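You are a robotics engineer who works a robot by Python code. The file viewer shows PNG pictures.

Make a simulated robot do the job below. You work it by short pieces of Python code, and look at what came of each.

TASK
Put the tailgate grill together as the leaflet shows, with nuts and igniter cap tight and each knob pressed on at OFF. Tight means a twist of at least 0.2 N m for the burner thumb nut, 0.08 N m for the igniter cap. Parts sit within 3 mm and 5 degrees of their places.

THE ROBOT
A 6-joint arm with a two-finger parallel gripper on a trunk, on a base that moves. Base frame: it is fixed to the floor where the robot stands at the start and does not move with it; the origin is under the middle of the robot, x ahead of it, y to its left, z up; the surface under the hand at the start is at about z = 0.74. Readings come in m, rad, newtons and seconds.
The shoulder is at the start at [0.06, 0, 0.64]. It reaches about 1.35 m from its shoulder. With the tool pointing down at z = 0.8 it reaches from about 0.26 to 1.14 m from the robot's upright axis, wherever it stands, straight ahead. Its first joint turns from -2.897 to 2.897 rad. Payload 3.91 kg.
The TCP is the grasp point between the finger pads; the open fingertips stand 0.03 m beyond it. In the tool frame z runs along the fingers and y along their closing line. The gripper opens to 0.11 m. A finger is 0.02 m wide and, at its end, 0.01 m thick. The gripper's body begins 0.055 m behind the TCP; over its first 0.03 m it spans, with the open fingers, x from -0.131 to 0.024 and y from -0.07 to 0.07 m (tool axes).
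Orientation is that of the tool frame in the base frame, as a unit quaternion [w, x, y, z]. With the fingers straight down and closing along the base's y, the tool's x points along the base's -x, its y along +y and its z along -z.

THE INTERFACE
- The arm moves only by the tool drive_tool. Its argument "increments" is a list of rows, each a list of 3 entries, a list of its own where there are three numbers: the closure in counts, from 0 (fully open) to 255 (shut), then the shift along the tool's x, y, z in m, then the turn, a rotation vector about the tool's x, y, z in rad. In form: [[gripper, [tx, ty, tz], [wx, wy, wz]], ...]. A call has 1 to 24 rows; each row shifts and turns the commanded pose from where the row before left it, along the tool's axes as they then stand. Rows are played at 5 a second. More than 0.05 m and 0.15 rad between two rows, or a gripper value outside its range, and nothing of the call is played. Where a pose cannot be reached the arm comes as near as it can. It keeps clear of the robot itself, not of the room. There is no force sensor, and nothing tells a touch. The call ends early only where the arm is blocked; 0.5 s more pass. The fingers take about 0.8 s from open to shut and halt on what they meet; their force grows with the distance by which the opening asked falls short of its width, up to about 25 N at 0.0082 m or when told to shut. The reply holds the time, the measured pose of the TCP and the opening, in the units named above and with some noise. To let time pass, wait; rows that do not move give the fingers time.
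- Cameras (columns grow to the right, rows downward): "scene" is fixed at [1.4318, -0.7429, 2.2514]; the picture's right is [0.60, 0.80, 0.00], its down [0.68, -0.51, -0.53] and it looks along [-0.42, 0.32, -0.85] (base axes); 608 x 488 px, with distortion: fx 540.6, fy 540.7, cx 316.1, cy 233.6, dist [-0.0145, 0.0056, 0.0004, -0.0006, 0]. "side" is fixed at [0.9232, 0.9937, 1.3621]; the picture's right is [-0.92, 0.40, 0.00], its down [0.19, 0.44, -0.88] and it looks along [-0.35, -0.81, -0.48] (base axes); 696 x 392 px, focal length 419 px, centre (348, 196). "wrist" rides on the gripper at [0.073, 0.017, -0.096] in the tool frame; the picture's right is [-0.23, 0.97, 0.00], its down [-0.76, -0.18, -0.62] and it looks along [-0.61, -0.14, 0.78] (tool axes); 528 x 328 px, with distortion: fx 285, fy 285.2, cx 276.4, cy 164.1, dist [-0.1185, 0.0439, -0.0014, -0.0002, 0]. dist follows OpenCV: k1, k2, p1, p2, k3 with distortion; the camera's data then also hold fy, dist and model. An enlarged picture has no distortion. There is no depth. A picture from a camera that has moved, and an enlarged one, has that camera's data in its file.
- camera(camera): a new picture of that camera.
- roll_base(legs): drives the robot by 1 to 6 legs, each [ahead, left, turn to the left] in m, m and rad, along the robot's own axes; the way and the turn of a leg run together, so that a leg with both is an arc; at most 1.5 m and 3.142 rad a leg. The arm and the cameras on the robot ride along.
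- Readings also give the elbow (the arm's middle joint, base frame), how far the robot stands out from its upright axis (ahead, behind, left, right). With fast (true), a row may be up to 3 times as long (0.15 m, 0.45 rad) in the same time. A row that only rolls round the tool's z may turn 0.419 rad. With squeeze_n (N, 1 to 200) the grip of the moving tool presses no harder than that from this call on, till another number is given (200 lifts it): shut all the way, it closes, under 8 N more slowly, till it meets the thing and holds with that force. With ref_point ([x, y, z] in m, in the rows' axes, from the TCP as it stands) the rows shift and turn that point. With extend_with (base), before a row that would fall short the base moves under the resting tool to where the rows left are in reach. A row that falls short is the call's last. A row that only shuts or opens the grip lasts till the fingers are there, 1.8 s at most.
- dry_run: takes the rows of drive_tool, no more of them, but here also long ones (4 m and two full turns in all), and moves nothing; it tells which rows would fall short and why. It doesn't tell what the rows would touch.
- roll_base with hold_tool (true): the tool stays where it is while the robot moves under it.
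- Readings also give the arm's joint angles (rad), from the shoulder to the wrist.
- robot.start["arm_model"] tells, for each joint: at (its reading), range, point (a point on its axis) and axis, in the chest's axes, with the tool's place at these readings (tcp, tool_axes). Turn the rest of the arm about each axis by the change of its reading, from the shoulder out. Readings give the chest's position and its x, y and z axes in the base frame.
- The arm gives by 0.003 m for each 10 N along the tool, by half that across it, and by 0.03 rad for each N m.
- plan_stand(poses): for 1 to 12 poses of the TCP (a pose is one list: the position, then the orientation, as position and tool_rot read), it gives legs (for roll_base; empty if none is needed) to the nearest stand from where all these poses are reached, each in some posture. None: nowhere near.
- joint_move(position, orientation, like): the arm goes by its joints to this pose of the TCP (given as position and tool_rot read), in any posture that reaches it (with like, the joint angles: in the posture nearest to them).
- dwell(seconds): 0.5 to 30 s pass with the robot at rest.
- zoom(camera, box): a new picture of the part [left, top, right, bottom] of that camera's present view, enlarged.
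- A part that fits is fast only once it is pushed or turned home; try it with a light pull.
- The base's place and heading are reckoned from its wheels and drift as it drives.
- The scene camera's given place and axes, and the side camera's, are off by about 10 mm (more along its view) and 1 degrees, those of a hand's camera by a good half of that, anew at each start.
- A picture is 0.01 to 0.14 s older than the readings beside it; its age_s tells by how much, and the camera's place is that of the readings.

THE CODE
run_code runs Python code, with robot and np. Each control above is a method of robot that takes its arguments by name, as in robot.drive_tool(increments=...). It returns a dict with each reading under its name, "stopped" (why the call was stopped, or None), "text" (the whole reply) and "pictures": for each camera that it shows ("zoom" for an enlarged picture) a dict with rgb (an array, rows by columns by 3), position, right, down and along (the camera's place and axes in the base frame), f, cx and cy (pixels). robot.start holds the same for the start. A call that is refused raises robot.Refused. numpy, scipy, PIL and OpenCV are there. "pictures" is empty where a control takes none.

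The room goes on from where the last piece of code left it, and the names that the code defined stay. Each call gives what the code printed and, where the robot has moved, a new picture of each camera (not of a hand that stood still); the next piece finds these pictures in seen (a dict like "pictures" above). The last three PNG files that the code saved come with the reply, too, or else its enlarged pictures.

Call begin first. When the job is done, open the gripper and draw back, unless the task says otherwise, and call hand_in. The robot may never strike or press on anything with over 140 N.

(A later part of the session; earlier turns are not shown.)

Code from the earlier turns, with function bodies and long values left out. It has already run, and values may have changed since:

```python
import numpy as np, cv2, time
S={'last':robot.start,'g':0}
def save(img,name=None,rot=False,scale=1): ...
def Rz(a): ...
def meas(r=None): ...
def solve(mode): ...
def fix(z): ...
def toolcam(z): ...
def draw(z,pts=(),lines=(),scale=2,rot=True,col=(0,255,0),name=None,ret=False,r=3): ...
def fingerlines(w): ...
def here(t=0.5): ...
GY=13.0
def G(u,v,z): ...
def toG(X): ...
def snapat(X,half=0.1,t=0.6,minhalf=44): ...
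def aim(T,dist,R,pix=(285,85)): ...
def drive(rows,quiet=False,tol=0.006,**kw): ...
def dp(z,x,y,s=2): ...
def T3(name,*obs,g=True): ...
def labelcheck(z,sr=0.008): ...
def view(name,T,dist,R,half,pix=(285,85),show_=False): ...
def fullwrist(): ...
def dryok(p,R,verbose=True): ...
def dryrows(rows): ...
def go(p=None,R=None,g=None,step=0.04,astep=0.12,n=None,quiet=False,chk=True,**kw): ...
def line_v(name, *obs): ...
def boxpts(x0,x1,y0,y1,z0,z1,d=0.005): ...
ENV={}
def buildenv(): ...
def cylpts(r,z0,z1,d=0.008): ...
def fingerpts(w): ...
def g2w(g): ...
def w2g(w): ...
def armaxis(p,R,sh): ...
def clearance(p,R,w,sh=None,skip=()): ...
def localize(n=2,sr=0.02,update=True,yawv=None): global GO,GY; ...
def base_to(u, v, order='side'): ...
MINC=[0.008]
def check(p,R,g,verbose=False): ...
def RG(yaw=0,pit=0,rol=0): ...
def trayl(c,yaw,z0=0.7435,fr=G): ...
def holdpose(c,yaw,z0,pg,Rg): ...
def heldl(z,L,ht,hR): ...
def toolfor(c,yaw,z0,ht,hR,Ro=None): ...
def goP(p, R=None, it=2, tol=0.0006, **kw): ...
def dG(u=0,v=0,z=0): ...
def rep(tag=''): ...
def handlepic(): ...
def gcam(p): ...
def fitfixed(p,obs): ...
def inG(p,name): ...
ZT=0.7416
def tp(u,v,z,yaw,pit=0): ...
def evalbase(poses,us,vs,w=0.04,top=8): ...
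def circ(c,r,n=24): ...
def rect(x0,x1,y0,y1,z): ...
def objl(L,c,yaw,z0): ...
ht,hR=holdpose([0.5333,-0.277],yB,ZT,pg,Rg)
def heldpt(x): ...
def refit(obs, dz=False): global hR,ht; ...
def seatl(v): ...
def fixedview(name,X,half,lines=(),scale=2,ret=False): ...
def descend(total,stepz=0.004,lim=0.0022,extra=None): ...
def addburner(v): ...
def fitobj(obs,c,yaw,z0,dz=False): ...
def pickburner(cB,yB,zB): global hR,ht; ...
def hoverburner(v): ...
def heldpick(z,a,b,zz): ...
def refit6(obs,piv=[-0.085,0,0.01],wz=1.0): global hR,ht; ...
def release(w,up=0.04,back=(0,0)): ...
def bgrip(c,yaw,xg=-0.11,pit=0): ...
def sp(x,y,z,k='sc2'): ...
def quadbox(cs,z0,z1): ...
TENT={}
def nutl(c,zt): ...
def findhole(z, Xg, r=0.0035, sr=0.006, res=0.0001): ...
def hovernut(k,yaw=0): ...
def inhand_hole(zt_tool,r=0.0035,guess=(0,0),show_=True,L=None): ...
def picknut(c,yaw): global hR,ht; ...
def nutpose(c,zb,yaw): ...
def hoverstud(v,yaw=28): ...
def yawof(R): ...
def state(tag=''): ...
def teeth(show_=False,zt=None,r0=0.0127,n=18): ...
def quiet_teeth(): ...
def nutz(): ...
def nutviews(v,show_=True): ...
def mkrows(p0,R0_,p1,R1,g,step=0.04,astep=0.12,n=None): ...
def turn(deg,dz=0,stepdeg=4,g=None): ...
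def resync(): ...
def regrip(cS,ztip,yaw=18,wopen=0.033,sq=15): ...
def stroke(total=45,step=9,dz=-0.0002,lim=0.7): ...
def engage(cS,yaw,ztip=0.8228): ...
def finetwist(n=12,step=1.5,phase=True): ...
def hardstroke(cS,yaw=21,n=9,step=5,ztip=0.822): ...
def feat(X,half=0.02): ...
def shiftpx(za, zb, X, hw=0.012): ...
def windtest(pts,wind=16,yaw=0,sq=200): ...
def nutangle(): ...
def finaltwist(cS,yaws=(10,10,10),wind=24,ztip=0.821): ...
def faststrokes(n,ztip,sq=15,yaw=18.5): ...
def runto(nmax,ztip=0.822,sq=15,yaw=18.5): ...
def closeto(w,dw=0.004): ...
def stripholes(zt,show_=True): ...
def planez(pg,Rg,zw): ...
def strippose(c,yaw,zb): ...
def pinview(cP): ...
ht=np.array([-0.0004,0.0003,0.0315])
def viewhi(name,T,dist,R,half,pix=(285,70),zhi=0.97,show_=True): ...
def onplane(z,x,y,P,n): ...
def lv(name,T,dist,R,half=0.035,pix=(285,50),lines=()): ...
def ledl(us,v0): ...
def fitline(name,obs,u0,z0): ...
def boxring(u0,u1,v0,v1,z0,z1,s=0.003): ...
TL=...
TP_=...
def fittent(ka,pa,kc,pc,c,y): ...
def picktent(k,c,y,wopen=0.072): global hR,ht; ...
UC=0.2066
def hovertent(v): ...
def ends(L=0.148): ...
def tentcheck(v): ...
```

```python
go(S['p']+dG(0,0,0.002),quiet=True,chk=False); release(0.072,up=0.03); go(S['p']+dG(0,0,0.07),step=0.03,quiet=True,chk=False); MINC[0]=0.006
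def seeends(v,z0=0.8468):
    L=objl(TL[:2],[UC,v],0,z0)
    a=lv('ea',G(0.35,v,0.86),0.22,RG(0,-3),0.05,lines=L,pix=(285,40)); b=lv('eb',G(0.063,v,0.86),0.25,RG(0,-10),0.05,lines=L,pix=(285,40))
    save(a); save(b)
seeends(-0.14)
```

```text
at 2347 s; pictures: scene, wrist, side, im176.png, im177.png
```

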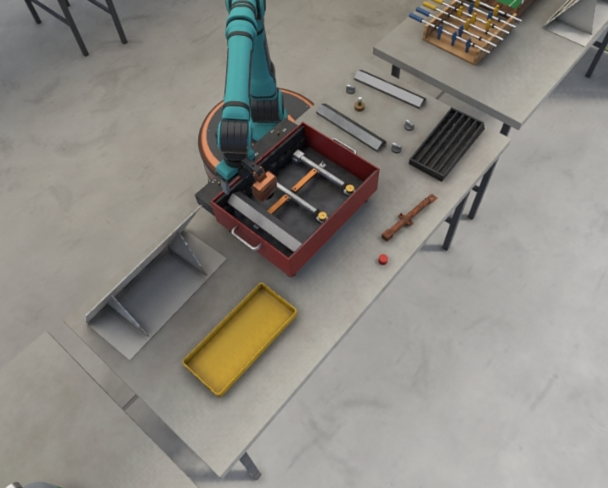

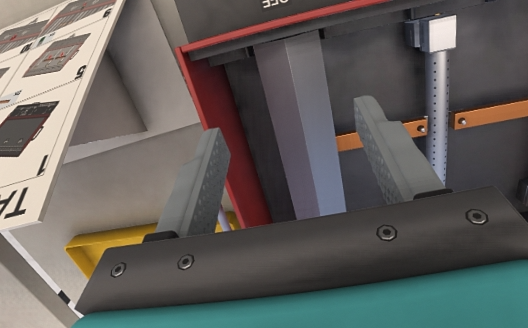

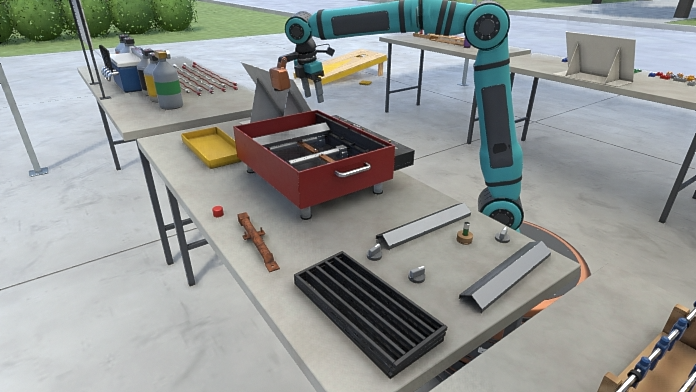

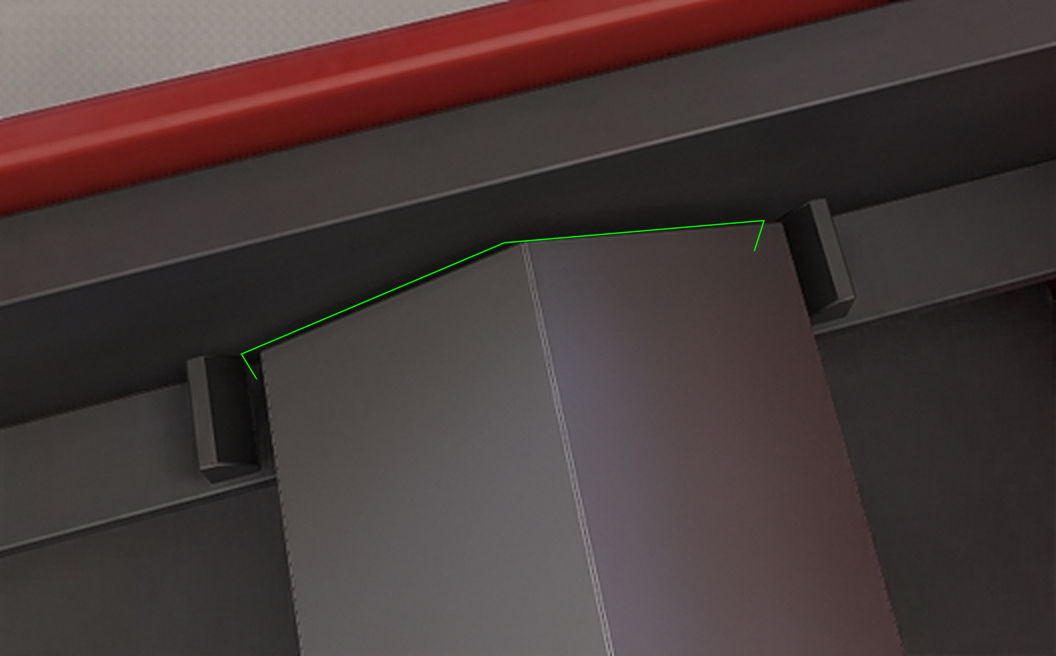

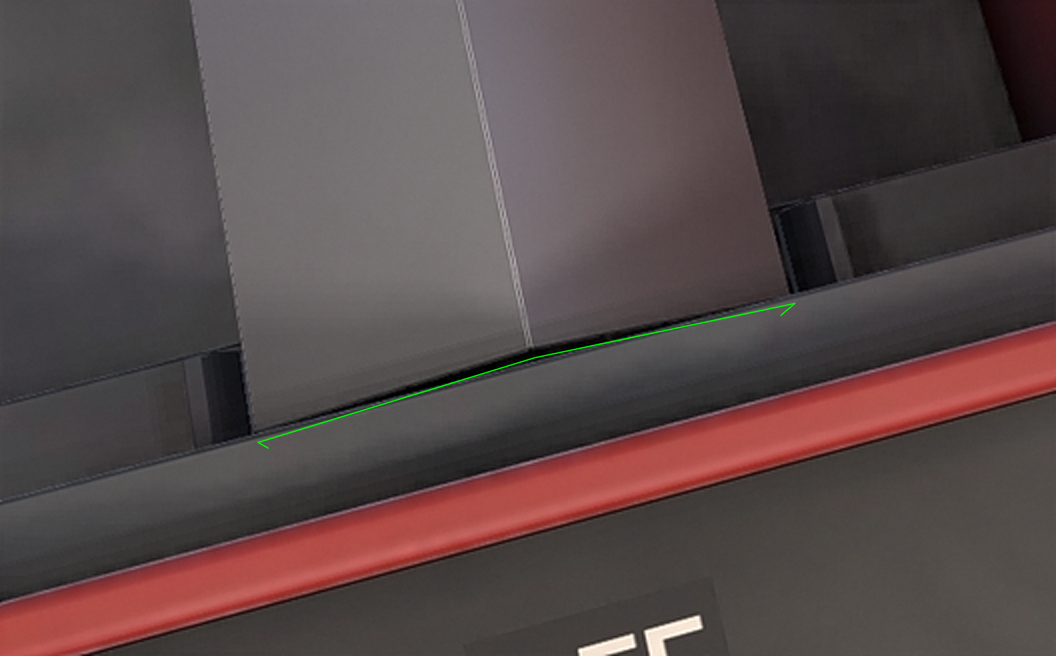

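```python
ENV['tentR']=np.array([UC,-0.141,0.8468])+TP_; buildenv()
def looktent(k):
    c,y=TENT[k]; c=c[:2]+[0,-0.004]; L=objl(TL[:2],c,y,ZT); d=np.array([np.cos(np.radians(y)),np.sin(np.radians(y))])*0.148
    save(lv('ta',G(*(c-d),0.76),0.25,RG(0,-10),0.05,lines=L,pix=(285,40))); save(lv('tc',G(*(c+d),0.76),0.25,RG(0,-10),0.05,lines=L,pix=(285,40)))
    return c,y
c,y=looktent('tent2')
```

```text
at 2359 s; pictures: scene, wrist, side, im178.png, im179.png
```

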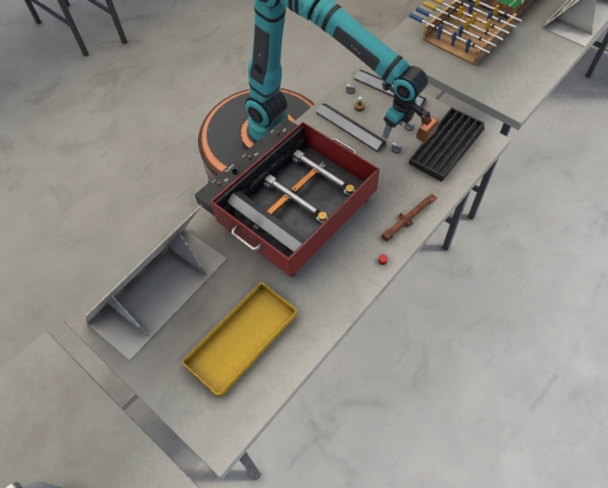

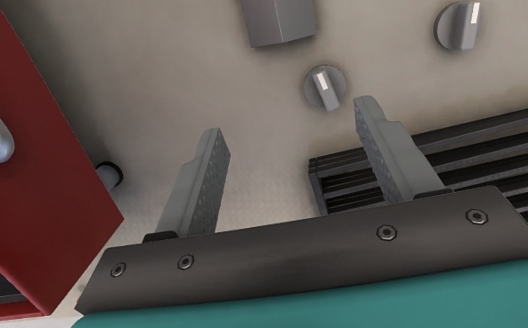

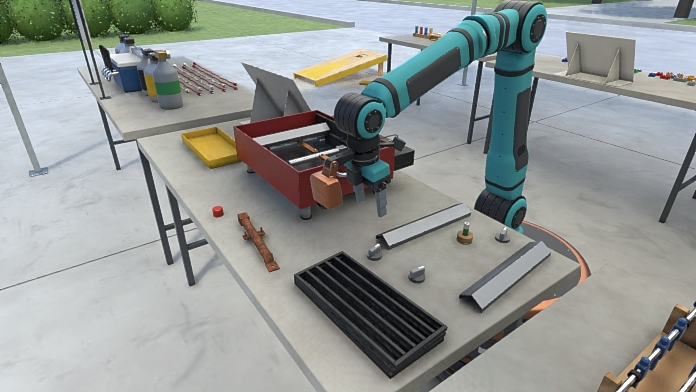

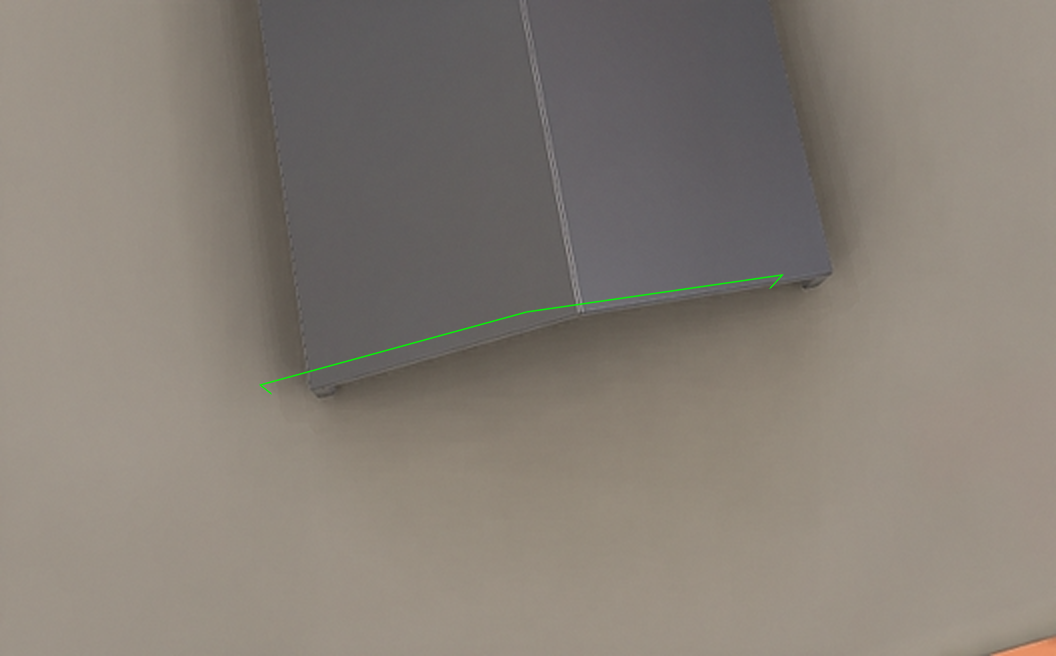

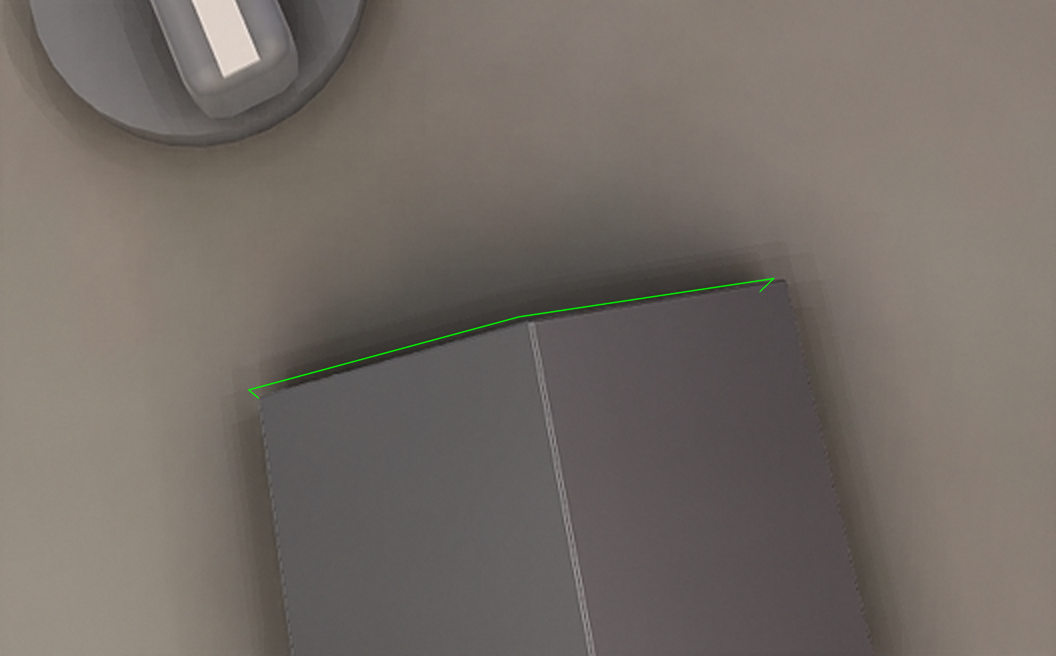

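```python
c,y,z0=fittent('ta',[(580,312),(309,388),(831,271)],'tc',[(531,323),(260,398),(786,281)],c,y); print(c,y)
picktent('tent2',c,y)
hovertent(0.0005)
```

```text
fit mm [-1.01 -3.05  0.  ] deg 0.75 res mm [ 0.09  0.16 -0.15  0.08  0.17  0.12 -0.09 -0.09 -0.12 -0.26  0.08 -0.03]
[np.float64(0.09847477547866385), np.float64(0.41587089570740976)] -1.4928685357325095
[(0.0368, 'fingers', 'batt'), (0.038, 'body', 'batt')]
at G [0.0993 0.4159 0.7946] err mm [0.8 0.4 0.1] rot [-0.53  0.19 -0.16]
at G [0.0985 0.4171 0.7741] err mm [-0.   1.5 -0.4] rot [-0.62  0.21 -0.13]
gripped G [0.0989 0.4176 0.7745] lag mm [ 0.6 -0.  -2.3] rot [-0.41  0.3  -0.18] w 0.056
ht [ 0.1918 -1.4676 32.8641] rel [0.44 0.32 0.19]
  clr (0.0128, 'held', 'walls', 1.0)
  clr (0.0053, 'held', 'ledges', 1.0)
at G [0.2072 0.     0.9262] err mm [ 0.2 -0.2  0.3] rot [-0.04 -0.05 -0.28]
ends [array([0.0588, 0.0009, 0.8932]), array([ 0.3548, -0.0005,  0.8935])]
at 2390 s; pictures: scene, wrist, side, im180.png, im181.png
```

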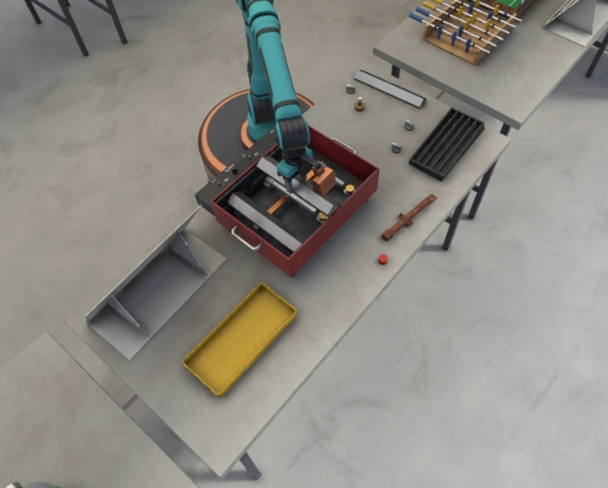

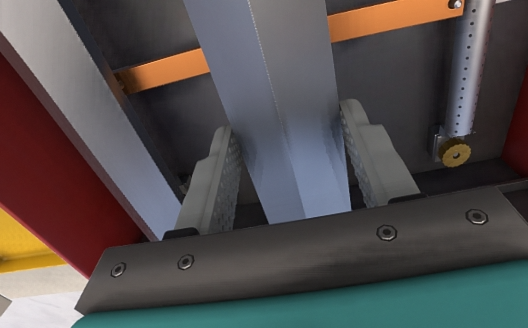

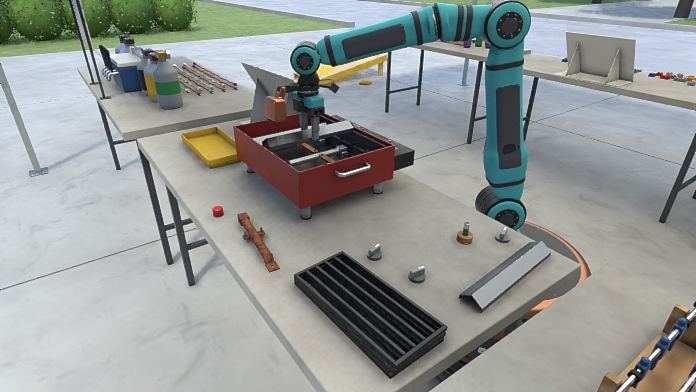

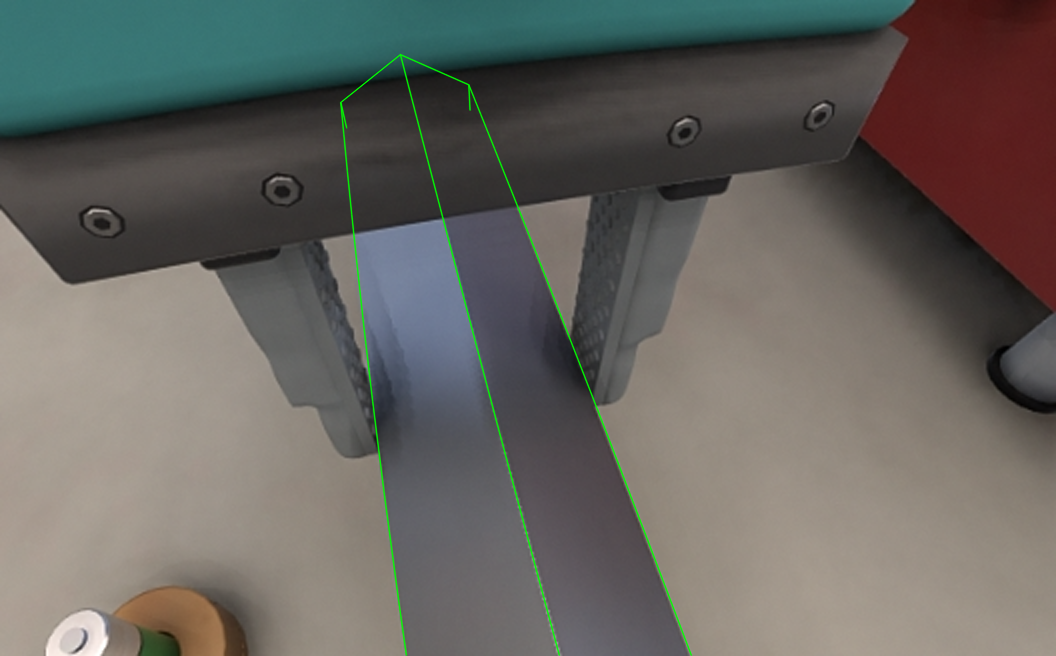

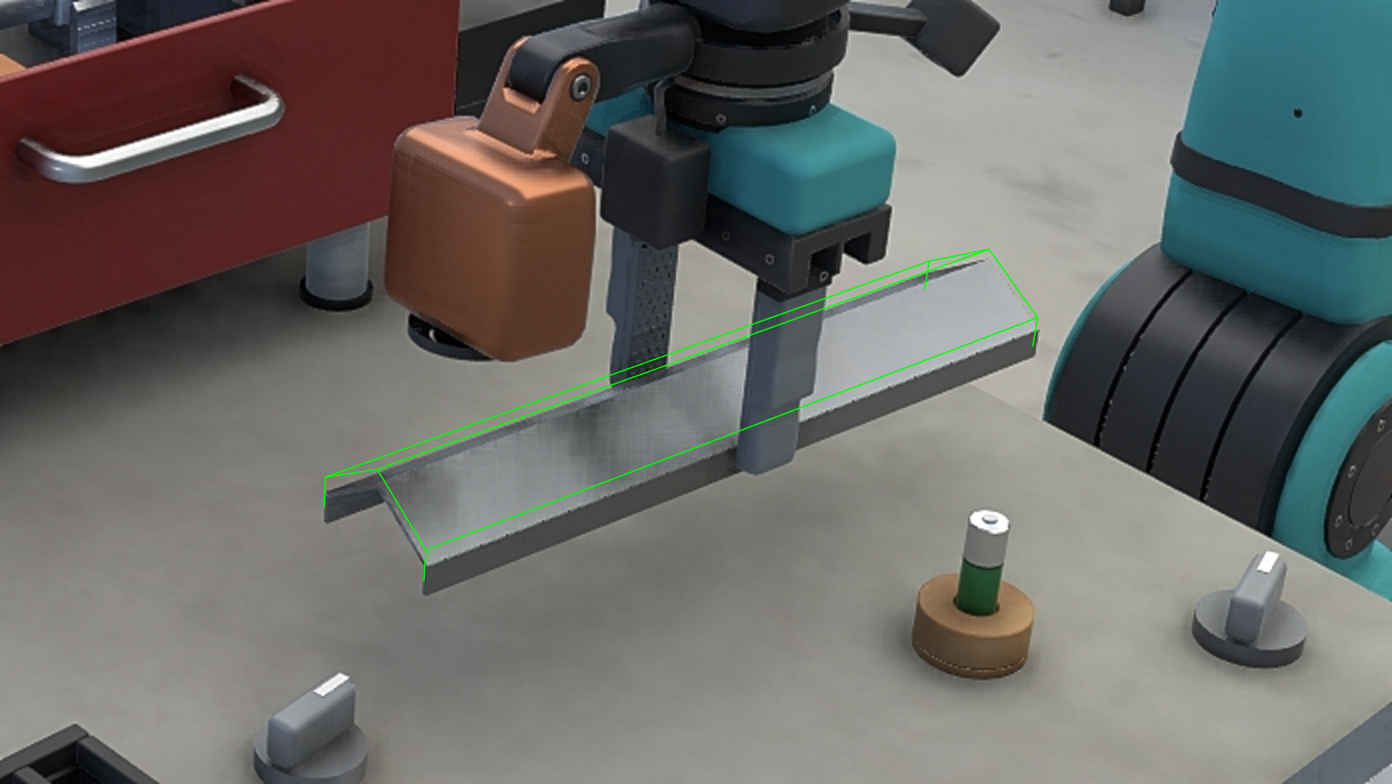

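```python
go(R=Rz(0.4)@S['R'],quiet=True,chk=False); ends()
descend(0.012,0.003,lim=0.003); tentcheck(0.0)
```

```text
ends [array([ 0.0591, -0.0003,  0.8932]), array([0.3551, 0.0011, 0.8929])]
  obj [0.2066 0.0007 0.891 ] lag [ 0.1  0.4 -0.5] rot [ 0.06  0.05 -0.17]
  obj [ 0.2073 -0.0001  0.8879] lag [ 0.8 -0.4 -0.6] rot [ 0.04  0.04 -0.16]
  obj [ 0.2063 -0.      0.8851] lag [-0.2 -0.3 -0.3] rot [ 0.03  0.03 -0.17]
  obj [ 0.2061 -0.0002  0.8822] lag [-0.3 -0.4 -0.2] rot [-0.01  0.05 -0.16]
ends [array([ 0.0581, -0.0008,  0.8824]), array([0.3541, 0.0005, 0.8821])]
at 2396 s; pictures: scene, wrist, side, im182.png, im183.png
```

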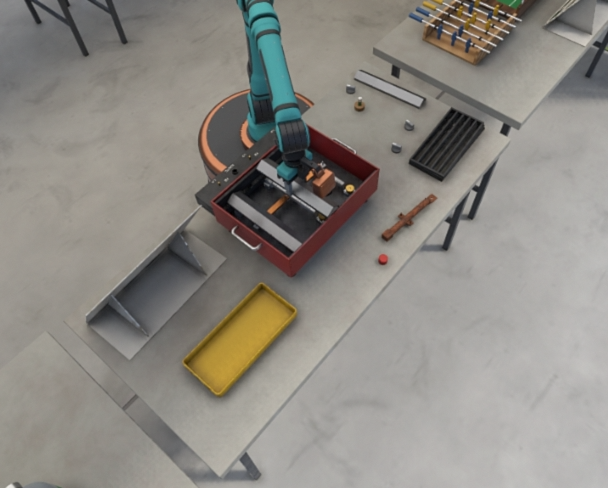

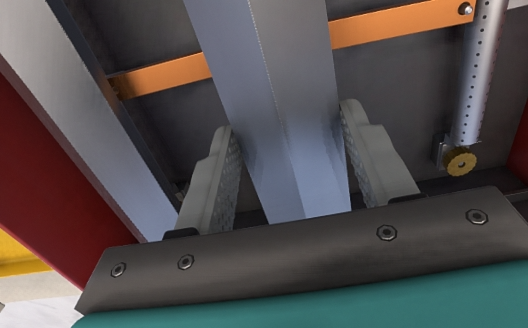

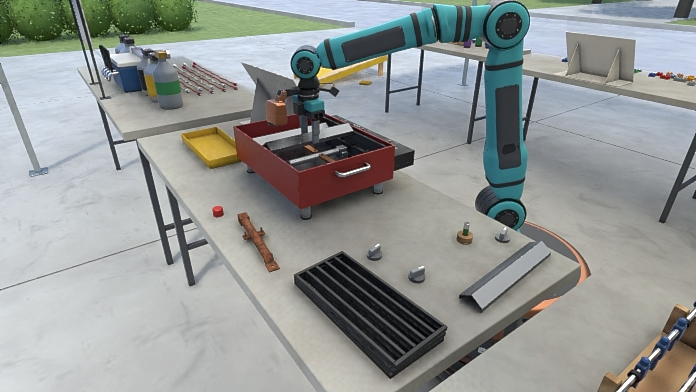

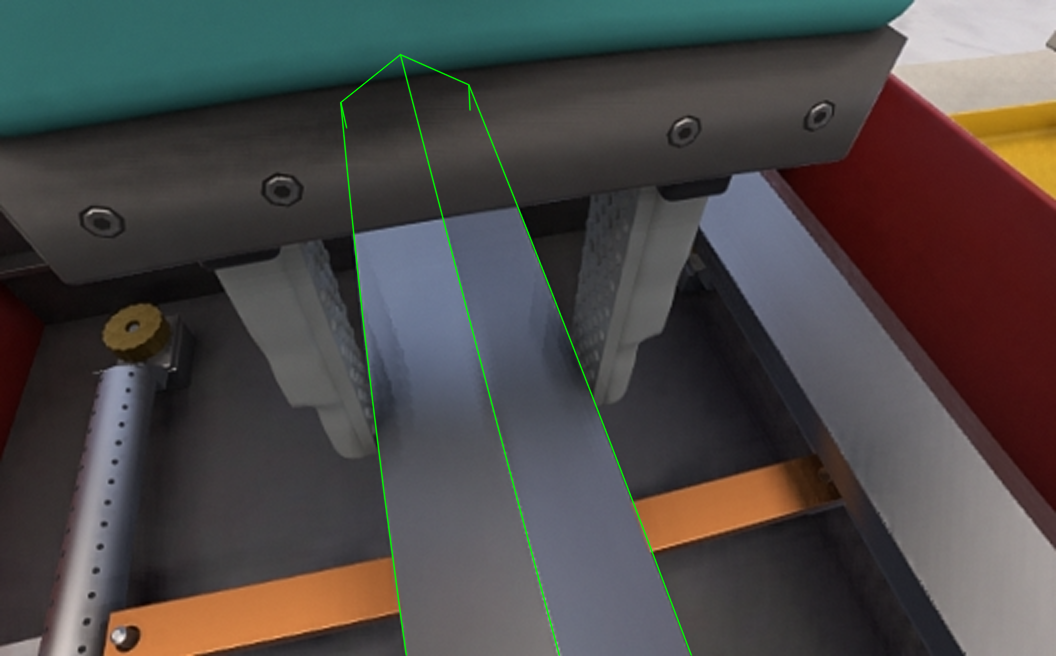

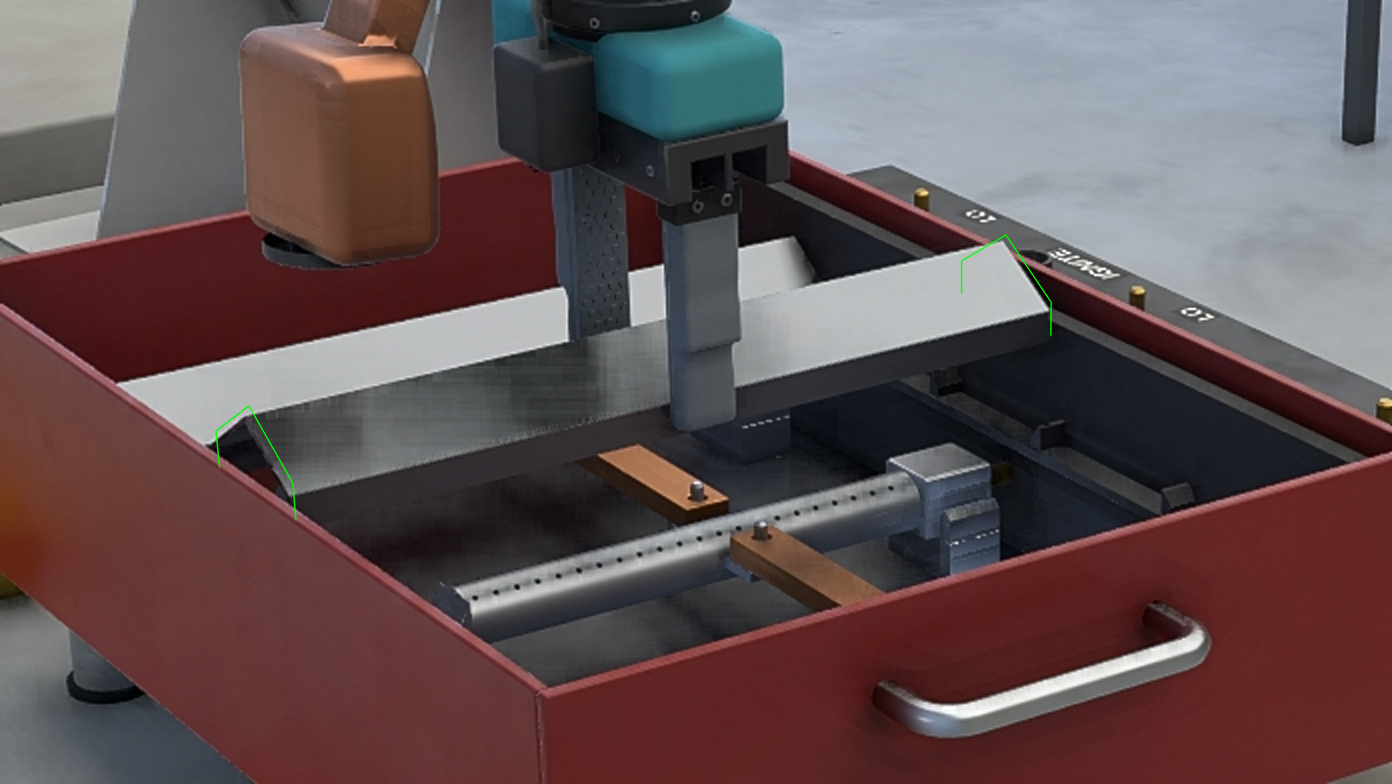

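```python
go(S['p']+dG(0,0.0003,-0.023),step=0.004,quiet=True,chk=False); ends()
descend(0.014,0.002,lim=0.0016); ends(); p,R=here()
if toG(p+R@ht)[2]<0.8485:
    go(S['p']+dG(0,0,0.001),quiet=True,chk=False); release(0.072,up=0.03); go(S['p']+dG(0,0,0.07),step=0.03,quiet=True,chk=False); MINC[0]=0.006
    seeends(0.0)
else: tentcheck(0.0)
```

```text
ends [array([ 0.0592, -0.0008,  0.8577]), array([0.3552, 0.0002, 0.8576])]
  obj [ 0.2057 -0.0008  0.8557] lag [-0.7 -1.3 -1.7] rot [ 0.05  0.07 -0.11]
  obj [0.2068 0.0004 0.8536] lag [ 0.4 -0.2 -1.8] rot [ 0.03  0.02 -0.2 ]
  obj [ 0.2074 -0.      0.8517] lag [ 1.  -0.6 -1.7] rot [ 0.01  0.02 -0.14]
  obj [ 0.2065 -0.0001  0.8496] lag [ 0.1 -0.7 -1.9] rot [ 0.    0.04 -0.14]
  obj [ 0.2061 -0.0005  0.8482] lag [-0.2 -1.  -1.3] rot [-0.    0.08 -0.16]
  obj [ 0.2065 -0.001   0.846 ] lag [ 0.1 -1.5 -1.5] rot [ 0.04  0.05 -0.19]
  obj [ 0.206  -0.0013  0.8457] lag [-0.4 -1.7  0.2] rot [-0.22 -0.   -0.24]
  contact
ends [array([ 0.058 , -0.0018,  0.8457]), array([ 0.354 , -0.001 ,  0.8457])]
at 2421 s; pictures: scene, wrist, side, im184.png, im185.png
```

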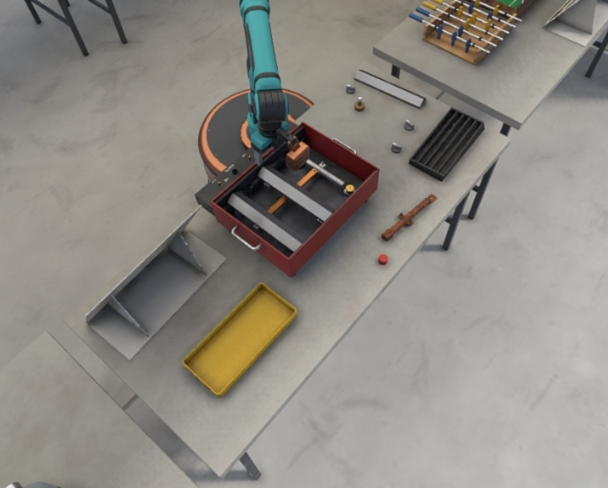

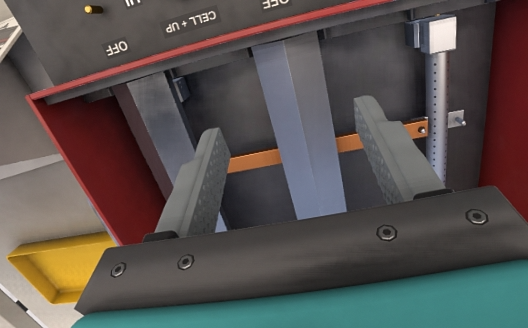

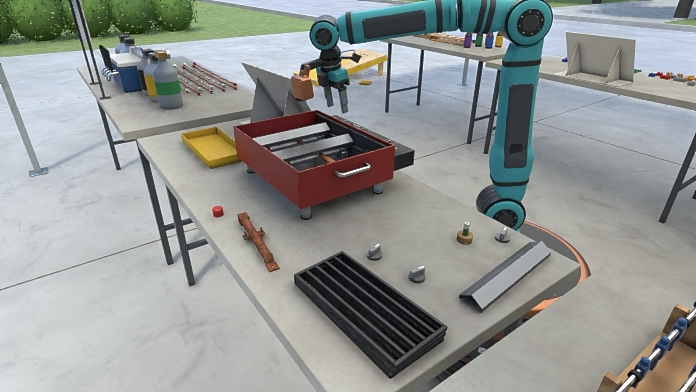

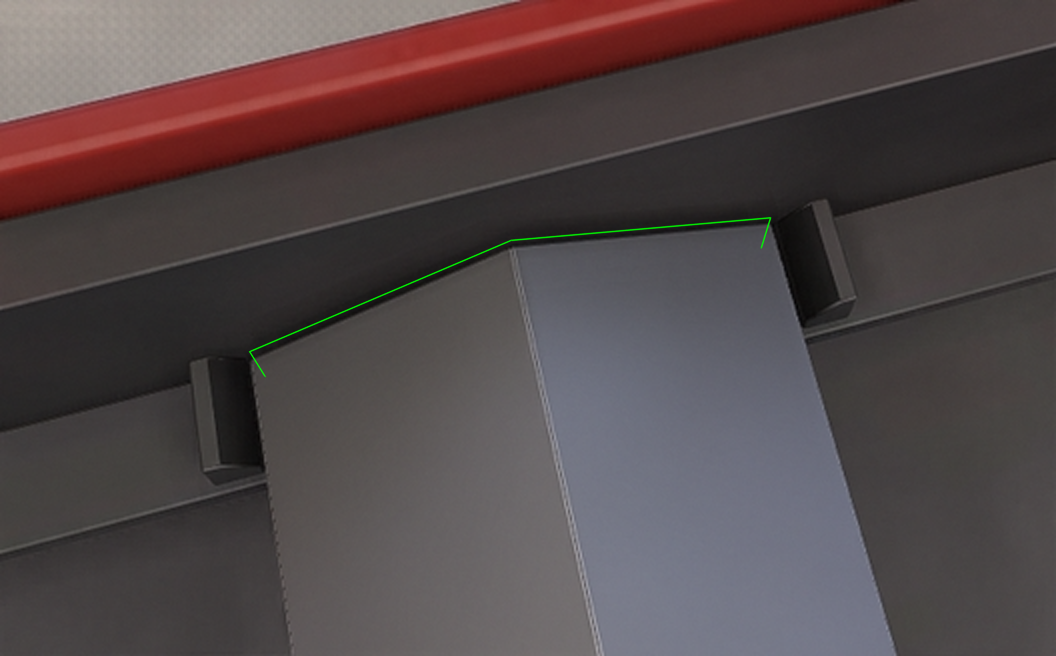

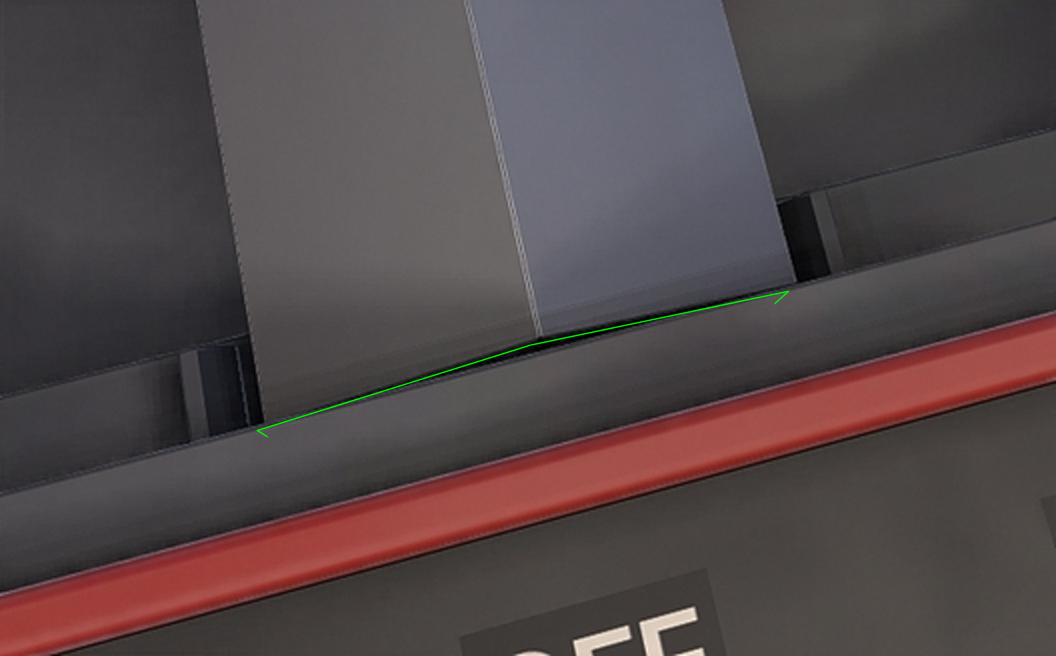

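```python
ENV['tentM']=np.array([UC,0.0,0.8468])+TP_; buildenv()
go([S['p'][0],S['p'][1],1.0],RG(0,0),quiet=True); go(G(0.15,0.40,1.0),quiet=True)
TENT['tent3']=(TENT['tent3'][0]+[-0.001,-0.004,0],TENT['tent3'][1]+0.6)
c,y=looktent('tent3')
```

```text
at 2434 s; pictures: scene, wrist, side, im186.png, im187.png
```

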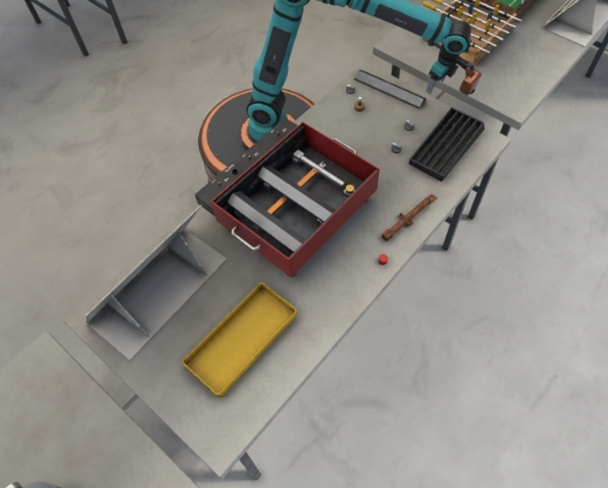

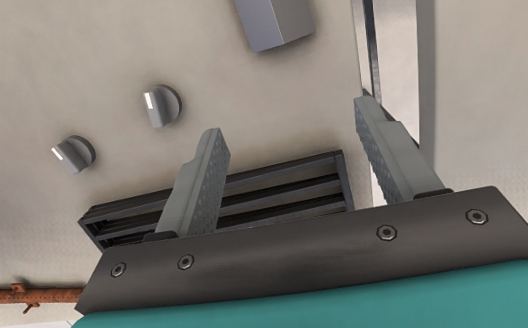

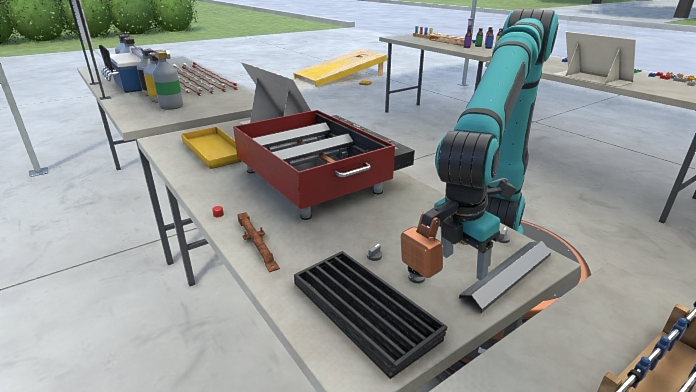

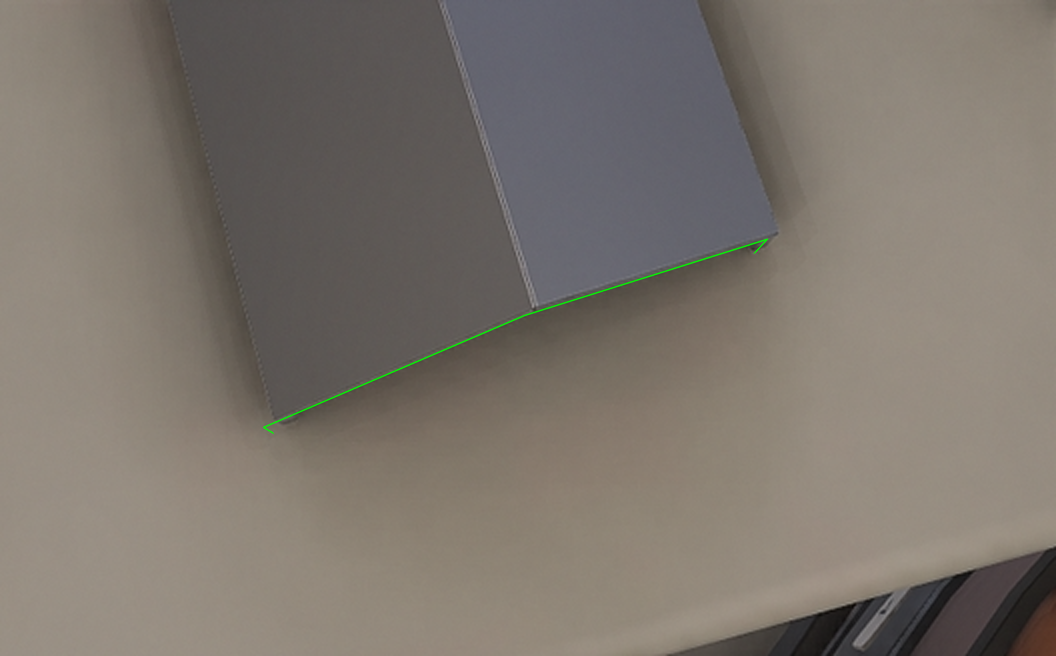

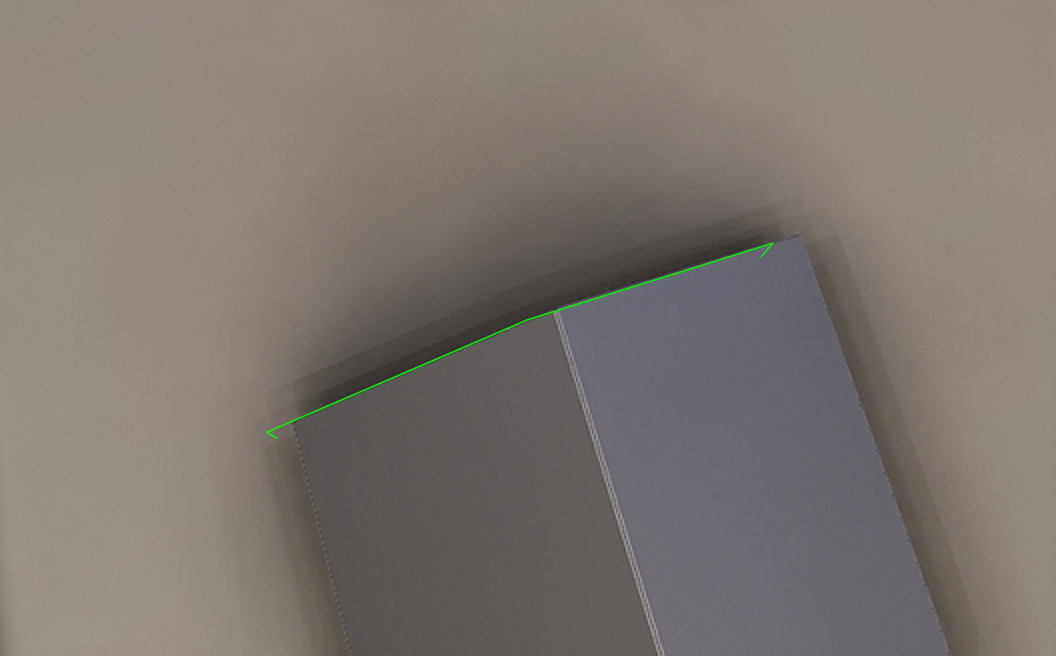

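```python
c,y,z0=fittent('ta',[(535,306),(273,420),(777,232)],'tc',[(556,311),(293,422),(801,236)],c,y); print(c,y)
picktent('tent3',c,y)
hovertent(0.1405)
p,R=here(); e=np.degrees(np.arctan2(*((R@hR)[:,0]@Rz(GY))[1::-1])); print('yaw',e)
go(R=Rz(-e+0.1)@S['R'],quiet=True,chk=False); ends()
descend(0.012,0.003,lim=0.003); tentcheck(0.14)
```

```text
fit mm [ 0.27 -2.06  0.  ] deg -0.33 res mm [-0.07 -0.38 -0.14 -0.02 -0.1  -0.39  0.08  0.28 -0.04  0.28  0.29  0.21]
[np.float64(0.09151017827650701), np.float64(0.6726394293498869)] 5.5617260785980625
[]
at G [0.0903 0.6739 0.7936] err mm [-1.2  1.6 -0.9] rot [-0.38  0.15 -0.21]
at G [0.0922 0.6725 0.7753] err mm [0.7 0.2 0.8] rot [-0.38  0.18 -0.23]
gripped G [0.093  0.6728 0.7748] lag mm [ 0.7 -0.4 -3.5] rot [-0.14  0.14 -0.2 ] w 0.0556
ht [ 1.3968  0.0066 33.2435] rel [0.12 0.17 0.2 ]
  clr (0.0127, 'held', 'walls', 1.0)
  clr (0.0054, 'held', 'ledges', 1.0)
at G [0.2087 0.1417 0.9261] err mm [ 0.6  1.5 -0.2] rot [-0.16  0.07 -0.06]
ends [array([0.0592, 0.142 , 0.8931]), array([0.3552, 0.1417, 0.8926])]
yaw -0.0602448753765761
ends [array([0.0592, 0.142 , 0.8931]), array([0.3552, 0.1417, 0.8926])]
  obj [0.2072 0.141  0.8891] lag [ 0.2 -0.2 -1.6] rot [-0.13  0.1  -0.22]
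  obj [0.2071 0.1405 0.8863] lag [ 0.1 -0.7 -1.4] rot [-0.13  0.14 -0.31]
  obj [0.2079 0.1401 0.8835] lag [ 0.9 -1.1 -1.1] rot [-0.17  0.11 -0.27]
  obj [0.2068 0.14   0.881 ] lag [-0.2 -1.2 -0.6] rot [-0.14  0.09 -0.26]
ends [array([0.0588, 0.1402, 0.8814]), array([0.3548, 0.1398, 0.8809])]
at 2475 s; pictures: scene, wrist, side, im189.png, im190.png, im191.png
```

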